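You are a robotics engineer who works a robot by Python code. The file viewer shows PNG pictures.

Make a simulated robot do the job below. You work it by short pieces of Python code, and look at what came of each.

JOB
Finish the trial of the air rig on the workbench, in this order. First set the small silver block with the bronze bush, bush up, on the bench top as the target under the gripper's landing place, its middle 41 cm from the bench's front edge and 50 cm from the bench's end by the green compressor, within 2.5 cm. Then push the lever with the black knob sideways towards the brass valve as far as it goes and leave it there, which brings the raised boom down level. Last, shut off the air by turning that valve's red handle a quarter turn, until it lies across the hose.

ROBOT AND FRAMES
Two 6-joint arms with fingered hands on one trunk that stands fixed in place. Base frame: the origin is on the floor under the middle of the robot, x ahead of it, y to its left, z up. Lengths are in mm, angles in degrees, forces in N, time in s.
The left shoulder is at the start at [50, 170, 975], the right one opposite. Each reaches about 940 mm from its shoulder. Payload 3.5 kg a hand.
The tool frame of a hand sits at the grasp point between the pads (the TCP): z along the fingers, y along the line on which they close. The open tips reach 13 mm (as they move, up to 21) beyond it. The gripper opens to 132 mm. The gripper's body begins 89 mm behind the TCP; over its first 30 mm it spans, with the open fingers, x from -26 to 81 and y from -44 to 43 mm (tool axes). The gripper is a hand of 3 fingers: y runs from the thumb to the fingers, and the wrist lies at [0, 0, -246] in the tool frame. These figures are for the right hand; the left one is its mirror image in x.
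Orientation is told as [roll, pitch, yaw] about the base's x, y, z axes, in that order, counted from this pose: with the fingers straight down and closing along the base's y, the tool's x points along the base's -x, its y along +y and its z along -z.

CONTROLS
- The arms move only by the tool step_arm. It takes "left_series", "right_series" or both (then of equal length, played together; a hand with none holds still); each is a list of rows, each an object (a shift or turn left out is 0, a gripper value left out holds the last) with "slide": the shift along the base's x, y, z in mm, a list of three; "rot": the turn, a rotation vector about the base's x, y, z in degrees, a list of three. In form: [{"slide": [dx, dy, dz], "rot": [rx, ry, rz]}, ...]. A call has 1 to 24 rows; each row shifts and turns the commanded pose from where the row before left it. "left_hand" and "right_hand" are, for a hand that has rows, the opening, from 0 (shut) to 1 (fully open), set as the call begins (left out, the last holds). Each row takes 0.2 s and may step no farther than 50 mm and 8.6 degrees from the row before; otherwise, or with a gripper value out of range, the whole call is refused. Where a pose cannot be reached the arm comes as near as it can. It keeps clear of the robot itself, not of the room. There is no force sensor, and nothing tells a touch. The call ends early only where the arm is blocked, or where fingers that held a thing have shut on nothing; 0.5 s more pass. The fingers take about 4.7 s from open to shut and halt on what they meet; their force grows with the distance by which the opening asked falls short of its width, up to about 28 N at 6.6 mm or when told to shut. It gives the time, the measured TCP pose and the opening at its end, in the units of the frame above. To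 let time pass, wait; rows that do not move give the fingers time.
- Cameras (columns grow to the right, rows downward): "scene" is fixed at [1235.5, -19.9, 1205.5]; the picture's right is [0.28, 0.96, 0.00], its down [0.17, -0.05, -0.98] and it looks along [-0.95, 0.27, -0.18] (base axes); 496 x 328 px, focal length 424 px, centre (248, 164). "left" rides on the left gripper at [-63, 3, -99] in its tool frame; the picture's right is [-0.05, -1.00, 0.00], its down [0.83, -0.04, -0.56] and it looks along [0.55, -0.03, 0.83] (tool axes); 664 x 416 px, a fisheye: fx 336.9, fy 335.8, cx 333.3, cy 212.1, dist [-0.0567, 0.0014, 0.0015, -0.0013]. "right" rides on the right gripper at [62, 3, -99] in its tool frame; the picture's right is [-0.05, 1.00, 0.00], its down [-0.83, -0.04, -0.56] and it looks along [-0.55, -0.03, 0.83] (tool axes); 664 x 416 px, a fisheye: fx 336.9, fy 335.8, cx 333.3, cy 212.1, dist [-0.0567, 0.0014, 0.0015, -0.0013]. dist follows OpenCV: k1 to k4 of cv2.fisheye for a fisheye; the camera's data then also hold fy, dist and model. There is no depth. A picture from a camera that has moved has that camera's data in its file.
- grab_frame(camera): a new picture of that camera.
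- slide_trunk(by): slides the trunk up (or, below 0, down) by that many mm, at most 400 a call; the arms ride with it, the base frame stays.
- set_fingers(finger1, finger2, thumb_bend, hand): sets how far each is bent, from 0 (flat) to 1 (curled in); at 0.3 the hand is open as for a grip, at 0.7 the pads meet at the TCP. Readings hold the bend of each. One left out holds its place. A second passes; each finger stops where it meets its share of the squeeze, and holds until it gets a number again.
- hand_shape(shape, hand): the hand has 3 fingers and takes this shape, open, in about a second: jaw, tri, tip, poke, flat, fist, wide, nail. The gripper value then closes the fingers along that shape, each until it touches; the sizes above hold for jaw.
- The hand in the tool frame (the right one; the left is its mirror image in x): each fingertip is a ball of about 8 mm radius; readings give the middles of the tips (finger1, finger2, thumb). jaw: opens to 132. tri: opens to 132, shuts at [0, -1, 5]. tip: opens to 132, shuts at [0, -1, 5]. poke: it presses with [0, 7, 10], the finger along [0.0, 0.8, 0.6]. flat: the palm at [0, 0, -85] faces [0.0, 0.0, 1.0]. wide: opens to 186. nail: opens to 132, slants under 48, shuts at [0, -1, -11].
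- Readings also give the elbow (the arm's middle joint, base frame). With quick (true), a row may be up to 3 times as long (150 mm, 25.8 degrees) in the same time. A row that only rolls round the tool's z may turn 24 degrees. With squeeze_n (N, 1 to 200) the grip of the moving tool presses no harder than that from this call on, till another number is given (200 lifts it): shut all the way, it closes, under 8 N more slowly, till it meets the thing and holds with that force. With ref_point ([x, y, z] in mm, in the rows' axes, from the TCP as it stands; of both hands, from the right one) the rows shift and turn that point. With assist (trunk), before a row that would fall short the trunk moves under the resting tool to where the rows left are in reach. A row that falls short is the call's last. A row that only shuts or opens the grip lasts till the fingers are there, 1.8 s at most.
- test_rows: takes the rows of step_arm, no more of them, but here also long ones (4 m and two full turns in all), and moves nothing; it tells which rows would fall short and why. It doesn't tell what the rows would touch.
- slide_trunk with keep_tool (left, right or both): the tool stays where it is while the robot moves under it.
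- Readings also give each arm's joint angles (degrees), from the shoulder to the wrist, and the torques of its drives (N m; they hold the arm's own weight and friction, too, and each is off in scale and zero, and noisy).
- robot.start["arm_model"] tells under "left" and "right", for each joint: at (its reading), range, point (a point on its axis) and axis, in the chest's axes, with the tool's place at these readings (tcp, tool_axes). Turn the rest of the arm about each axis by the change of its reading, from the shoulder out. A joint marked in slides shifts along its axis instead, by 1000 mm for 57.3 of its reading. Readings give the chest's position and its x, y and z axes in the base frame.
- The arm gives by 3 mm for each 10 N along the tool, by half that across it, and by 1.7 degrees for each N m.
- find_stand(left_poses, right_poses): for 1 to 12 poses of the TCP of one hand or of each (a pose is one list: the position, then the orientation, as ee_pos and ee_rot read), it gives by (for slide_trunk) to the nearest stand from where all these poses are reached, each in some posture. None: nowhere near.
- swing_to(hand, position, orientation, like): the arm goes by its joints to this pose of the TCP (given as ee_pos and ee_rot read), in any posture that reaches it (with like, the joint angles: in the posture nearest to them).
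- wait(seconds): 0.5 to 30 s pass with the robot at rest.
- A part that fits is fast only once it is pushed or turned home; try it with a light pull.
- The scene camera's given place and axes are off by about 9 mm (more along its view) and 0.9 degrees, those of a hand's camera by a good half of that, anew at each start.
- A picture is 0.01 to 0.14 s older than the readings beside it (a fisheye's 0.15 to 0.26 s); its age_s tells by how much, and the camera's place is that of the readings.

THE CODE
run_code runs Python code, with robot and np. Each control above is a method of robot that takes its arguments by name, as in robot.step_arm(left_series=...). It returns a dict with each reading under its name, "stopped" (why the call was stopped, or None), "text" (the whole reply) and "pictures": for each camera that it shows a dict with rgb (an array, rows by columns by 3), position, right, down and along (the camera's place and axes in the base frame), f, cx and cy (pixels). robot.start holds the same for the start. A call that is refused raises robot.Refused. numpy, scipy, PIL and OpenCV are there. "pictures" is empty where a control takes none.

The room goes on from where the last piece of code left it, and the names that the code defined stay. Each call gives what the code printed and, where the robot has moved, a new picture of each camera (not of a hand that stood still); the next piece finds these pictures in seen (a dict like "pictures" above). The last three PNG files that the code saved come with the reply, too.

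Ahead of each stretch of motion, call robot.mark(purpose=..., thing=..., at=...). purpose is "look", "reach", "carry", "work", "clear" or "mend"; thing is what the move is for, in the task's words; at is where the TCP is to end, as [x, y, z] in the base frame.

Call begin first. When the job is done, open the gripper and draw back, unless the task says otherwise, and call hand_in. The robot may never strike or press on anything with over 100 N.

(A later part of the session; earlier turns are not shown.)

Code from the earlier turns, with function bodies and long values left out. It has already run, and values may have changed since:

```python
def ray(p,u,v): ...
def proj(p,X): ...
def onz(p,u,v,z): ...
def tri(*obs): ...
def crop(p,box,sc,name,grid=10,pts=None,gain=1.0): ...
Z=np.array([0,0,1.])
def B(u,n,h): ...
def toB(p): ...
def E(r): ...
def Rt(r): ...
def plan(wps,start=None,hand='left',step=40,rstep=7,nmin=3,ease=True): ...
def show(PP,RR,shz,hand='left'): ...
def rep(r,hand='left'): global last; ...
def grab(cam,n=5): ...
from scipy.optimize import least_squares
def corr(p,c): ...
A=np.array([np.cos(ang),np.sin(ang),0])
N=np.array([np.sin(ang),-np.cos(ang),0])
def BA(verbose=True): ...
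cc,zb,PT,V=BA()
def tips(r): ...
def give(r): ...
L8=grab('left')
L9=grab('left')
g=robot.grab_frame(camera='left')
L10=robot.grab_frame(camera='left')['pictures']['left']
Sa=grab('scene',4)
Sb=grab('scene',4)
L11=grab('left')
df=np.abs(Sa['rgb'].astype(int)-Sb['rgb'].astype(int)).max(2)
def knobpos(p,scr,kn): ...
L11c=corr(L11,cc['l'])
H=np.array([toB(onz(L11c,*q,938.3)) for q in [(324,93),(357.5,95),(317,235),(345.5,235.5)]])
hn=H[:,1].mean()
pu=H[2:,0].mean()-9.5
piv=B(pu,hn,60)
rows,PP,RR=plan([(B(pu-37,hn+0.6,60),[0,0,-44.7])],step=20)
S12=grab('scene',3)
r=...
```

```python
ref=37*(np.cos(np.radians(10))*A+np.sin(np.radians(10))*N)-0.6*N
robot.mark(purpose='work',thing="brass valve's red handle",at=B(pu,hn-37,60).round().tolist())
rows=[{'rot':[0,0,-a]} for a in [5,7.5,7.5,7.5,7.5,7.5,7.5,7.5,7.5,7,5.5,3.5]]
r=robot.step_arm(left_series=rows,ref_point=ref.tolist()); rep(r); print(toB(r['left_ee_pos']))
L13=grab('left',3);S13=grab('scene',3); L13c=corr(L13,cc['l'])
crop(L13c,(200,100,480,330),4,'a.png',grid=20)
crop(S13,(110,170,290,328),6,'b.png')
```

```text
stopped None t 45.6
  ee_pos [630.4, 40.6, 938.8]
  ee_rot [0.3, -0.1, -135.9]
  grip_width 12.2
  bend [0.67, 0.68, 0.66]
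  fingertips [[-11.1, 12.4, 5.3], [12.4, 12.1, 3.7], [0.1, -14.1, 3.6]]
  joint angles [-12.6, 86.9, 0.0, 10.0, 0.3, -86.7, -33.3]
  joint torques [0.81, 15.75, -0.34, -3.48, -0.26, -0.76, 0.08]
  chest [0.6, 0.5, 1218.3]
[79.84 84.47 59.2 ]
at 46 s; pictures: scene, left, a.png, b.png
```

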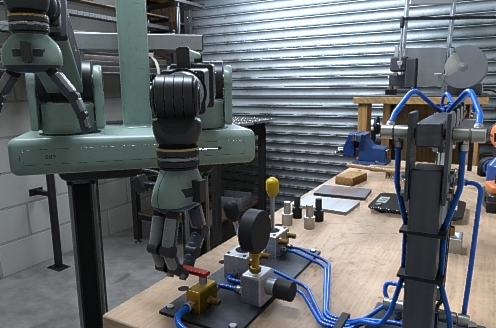

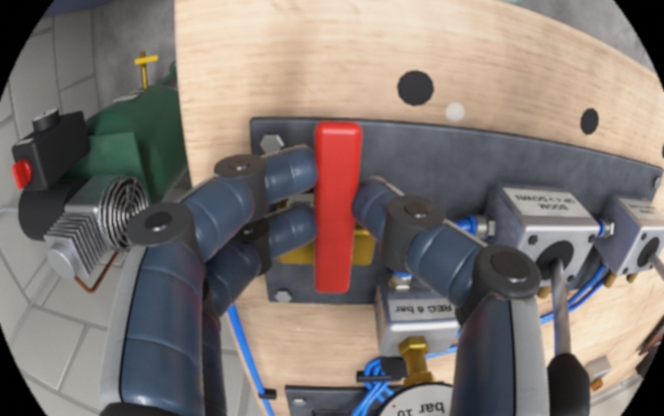

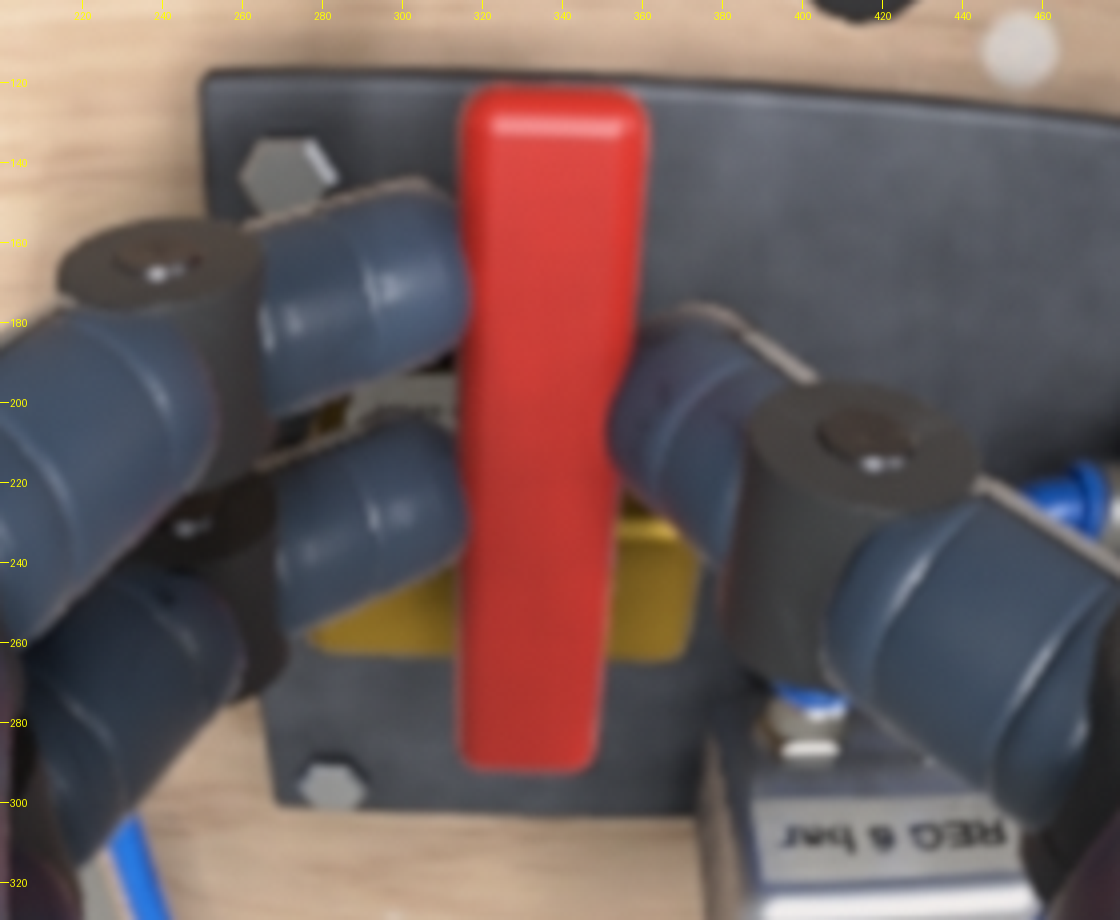

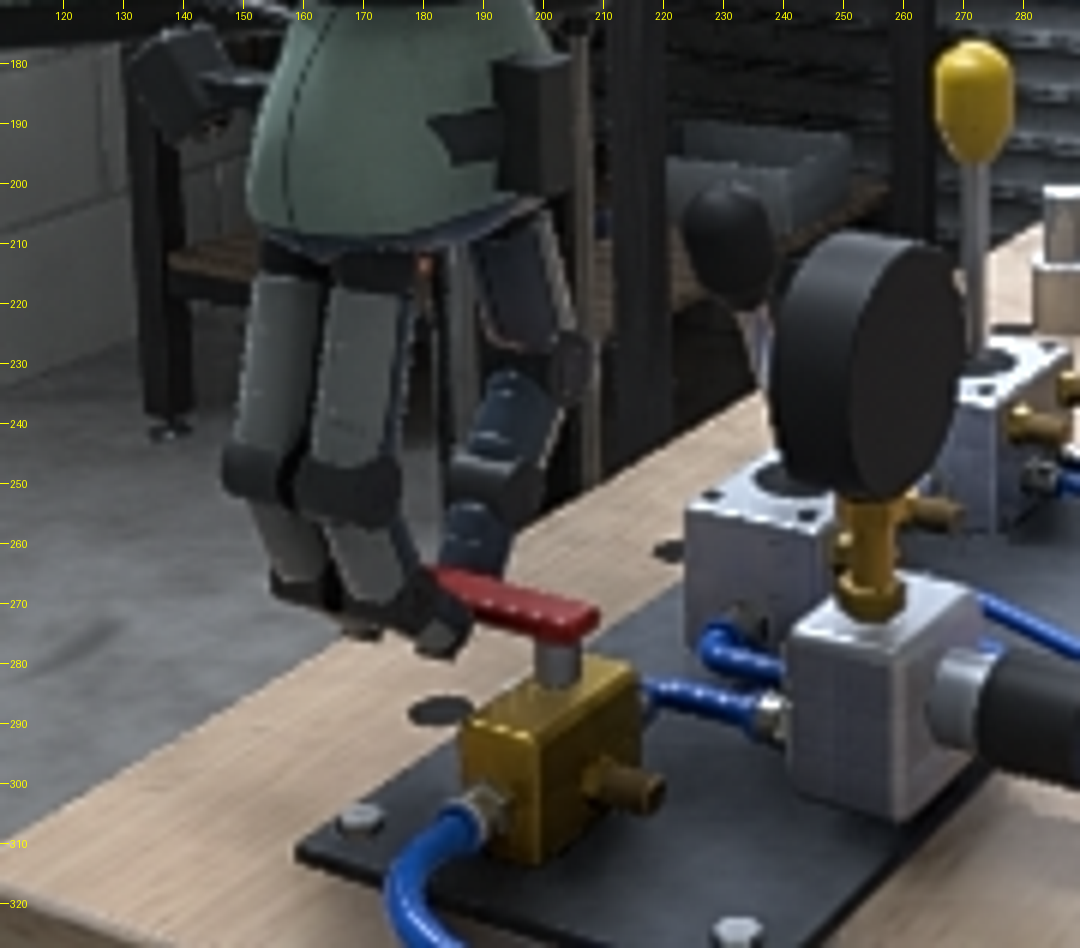

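```python
a=toB(onz(L13c,338,135,938.3));b=toB(onz(L13c,331.5,285,938.3)); ha=np.degrees(np.arctan2(*(b-a)[1::-1]))
a=toB(onz(L13c,252,118,884));b=toB(onz(L13c,478,130.5,884)); pa=np.degrees(np.arctan2(*(b-a)[1::-1]))
print('handle',ha,'plate',pa,'turn',ha-pa)
if abs(ha-pa-90)<2.5:
    robot.mark(purpose='clear',thing="brass valve's red handle",at=B(65,35,215).round().tolist())
    r=robot.step_arm(left_series=[{'slide':[0,0,0]}],left_hand=0.34); rep(r)
    rows,PP,RR=plan([(B(78,80,100),[0,0,-135.5]),(B(65,35,215),[0,0,-135.5])],step=36)
    t=robot.test_rows(left_series=rows)['text'];print(t,PP[-1])
    if t.startswith('every'):
        r=robot.step_arm(left_series=rows,left_hand=0.6); rep(r)
    L14=grab('left',3);S14=grab('scene',4)
    crop(L14,(0,0,664,416),2,'a.png',grid=0)
    crop(S14,(0,0,496,328),3,'b.png',grid=0)
```

```text
handle 90.24400228012186 plate 0.47166653965826977 turn 89.77233574046359
stopped None t 47.2
  ee_pos [630.7, 39.3, 939.6]
  ee_rot [0.2, -0.2, -135.7]
  grip_width 45.3
  bend [0.56, 0.56, 0.56]
  fingertips [[-12.0, 31.0, 5.2], [12.2, 29.9, 4.6], [0.4, -30.9, 4.0]]
  joint angles [-12.6, 86.9, 0.0, 10.0, 0.2, -86.8, -33.1]
  joint torques [0.39, 16.66, -0.38, -0.06, 0.11, 0.05, 0.15]
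  chest [0.3, 0.7, 1218.3]
every row is in reach
left fingertips at the last pose, as now bent (base frame): [[618.0, -35.0, 1090.0], [635.0, -17.0, 1090.0], [583.0, 18.0, 1091.0]] [ 606.18   -5.01 1094.6 ]
stopped None t 49.4
  ee_pos [605.8, -4.2, 1094.7]
  ee_rot [0.0, 0.2, -135.7]
  grip_width 77.3
  bend [0.46, 0.46, 0.47]
  fingertips [[-12.5, 47.1, 4.7], [11.8, 47.3, 3.6], [0.2, -48.0, 3.6]]
  joint angles [-17.6, 101.9, 0.0, 10.0, -0.3, -101.7, -28.2]
  joint torques [0.08, 16.44, -0.14, 6.3, 0.02, 0.02, 0.17]
  chest [0.3, 0.7, 1218.3]
at 49 s; pictures: scene, left, a.png, b.png
```

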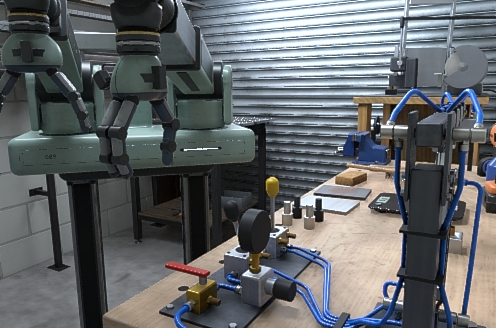

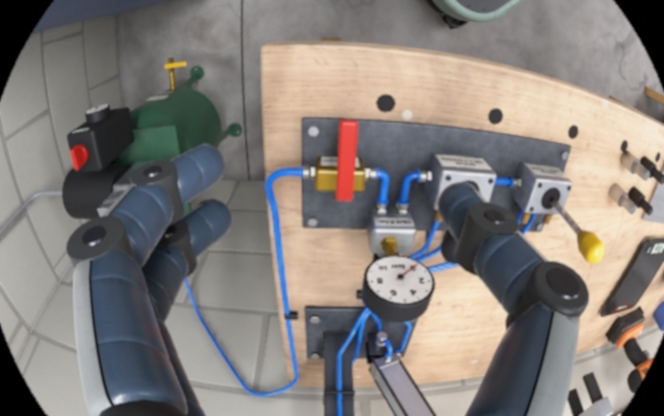

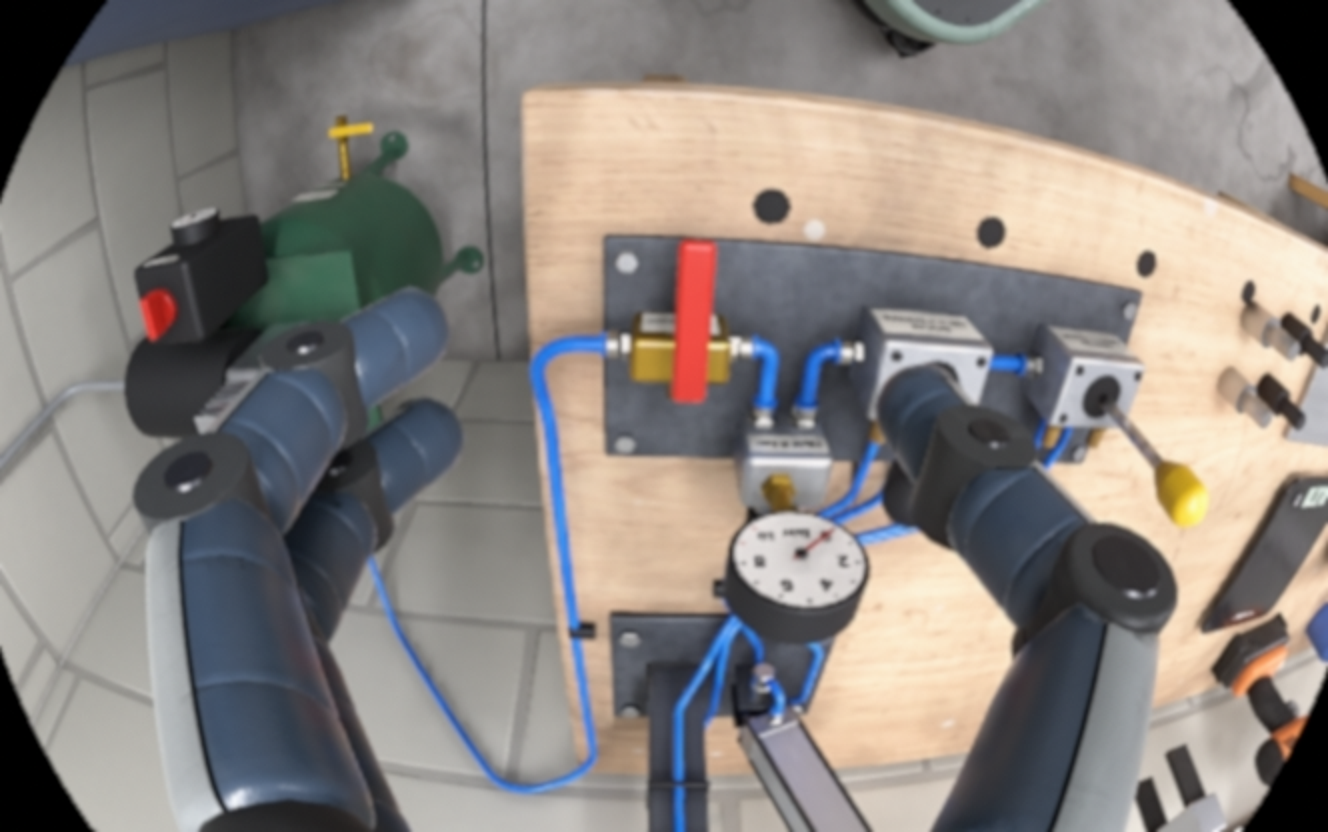

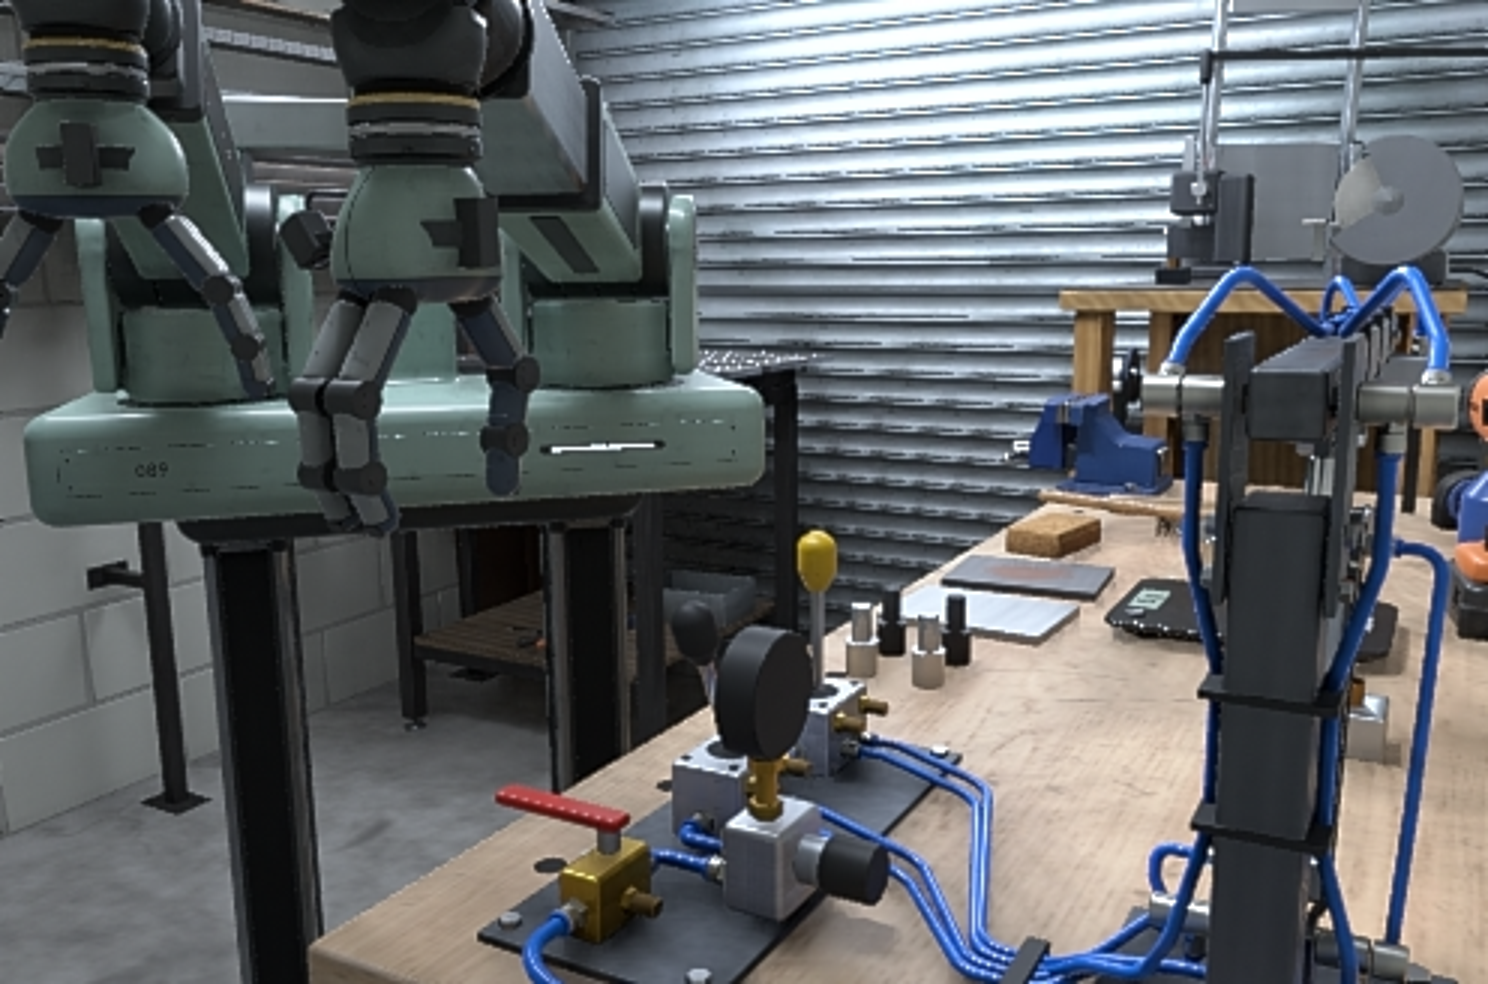

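Request:
hand_in()

```text
Handed in.
```

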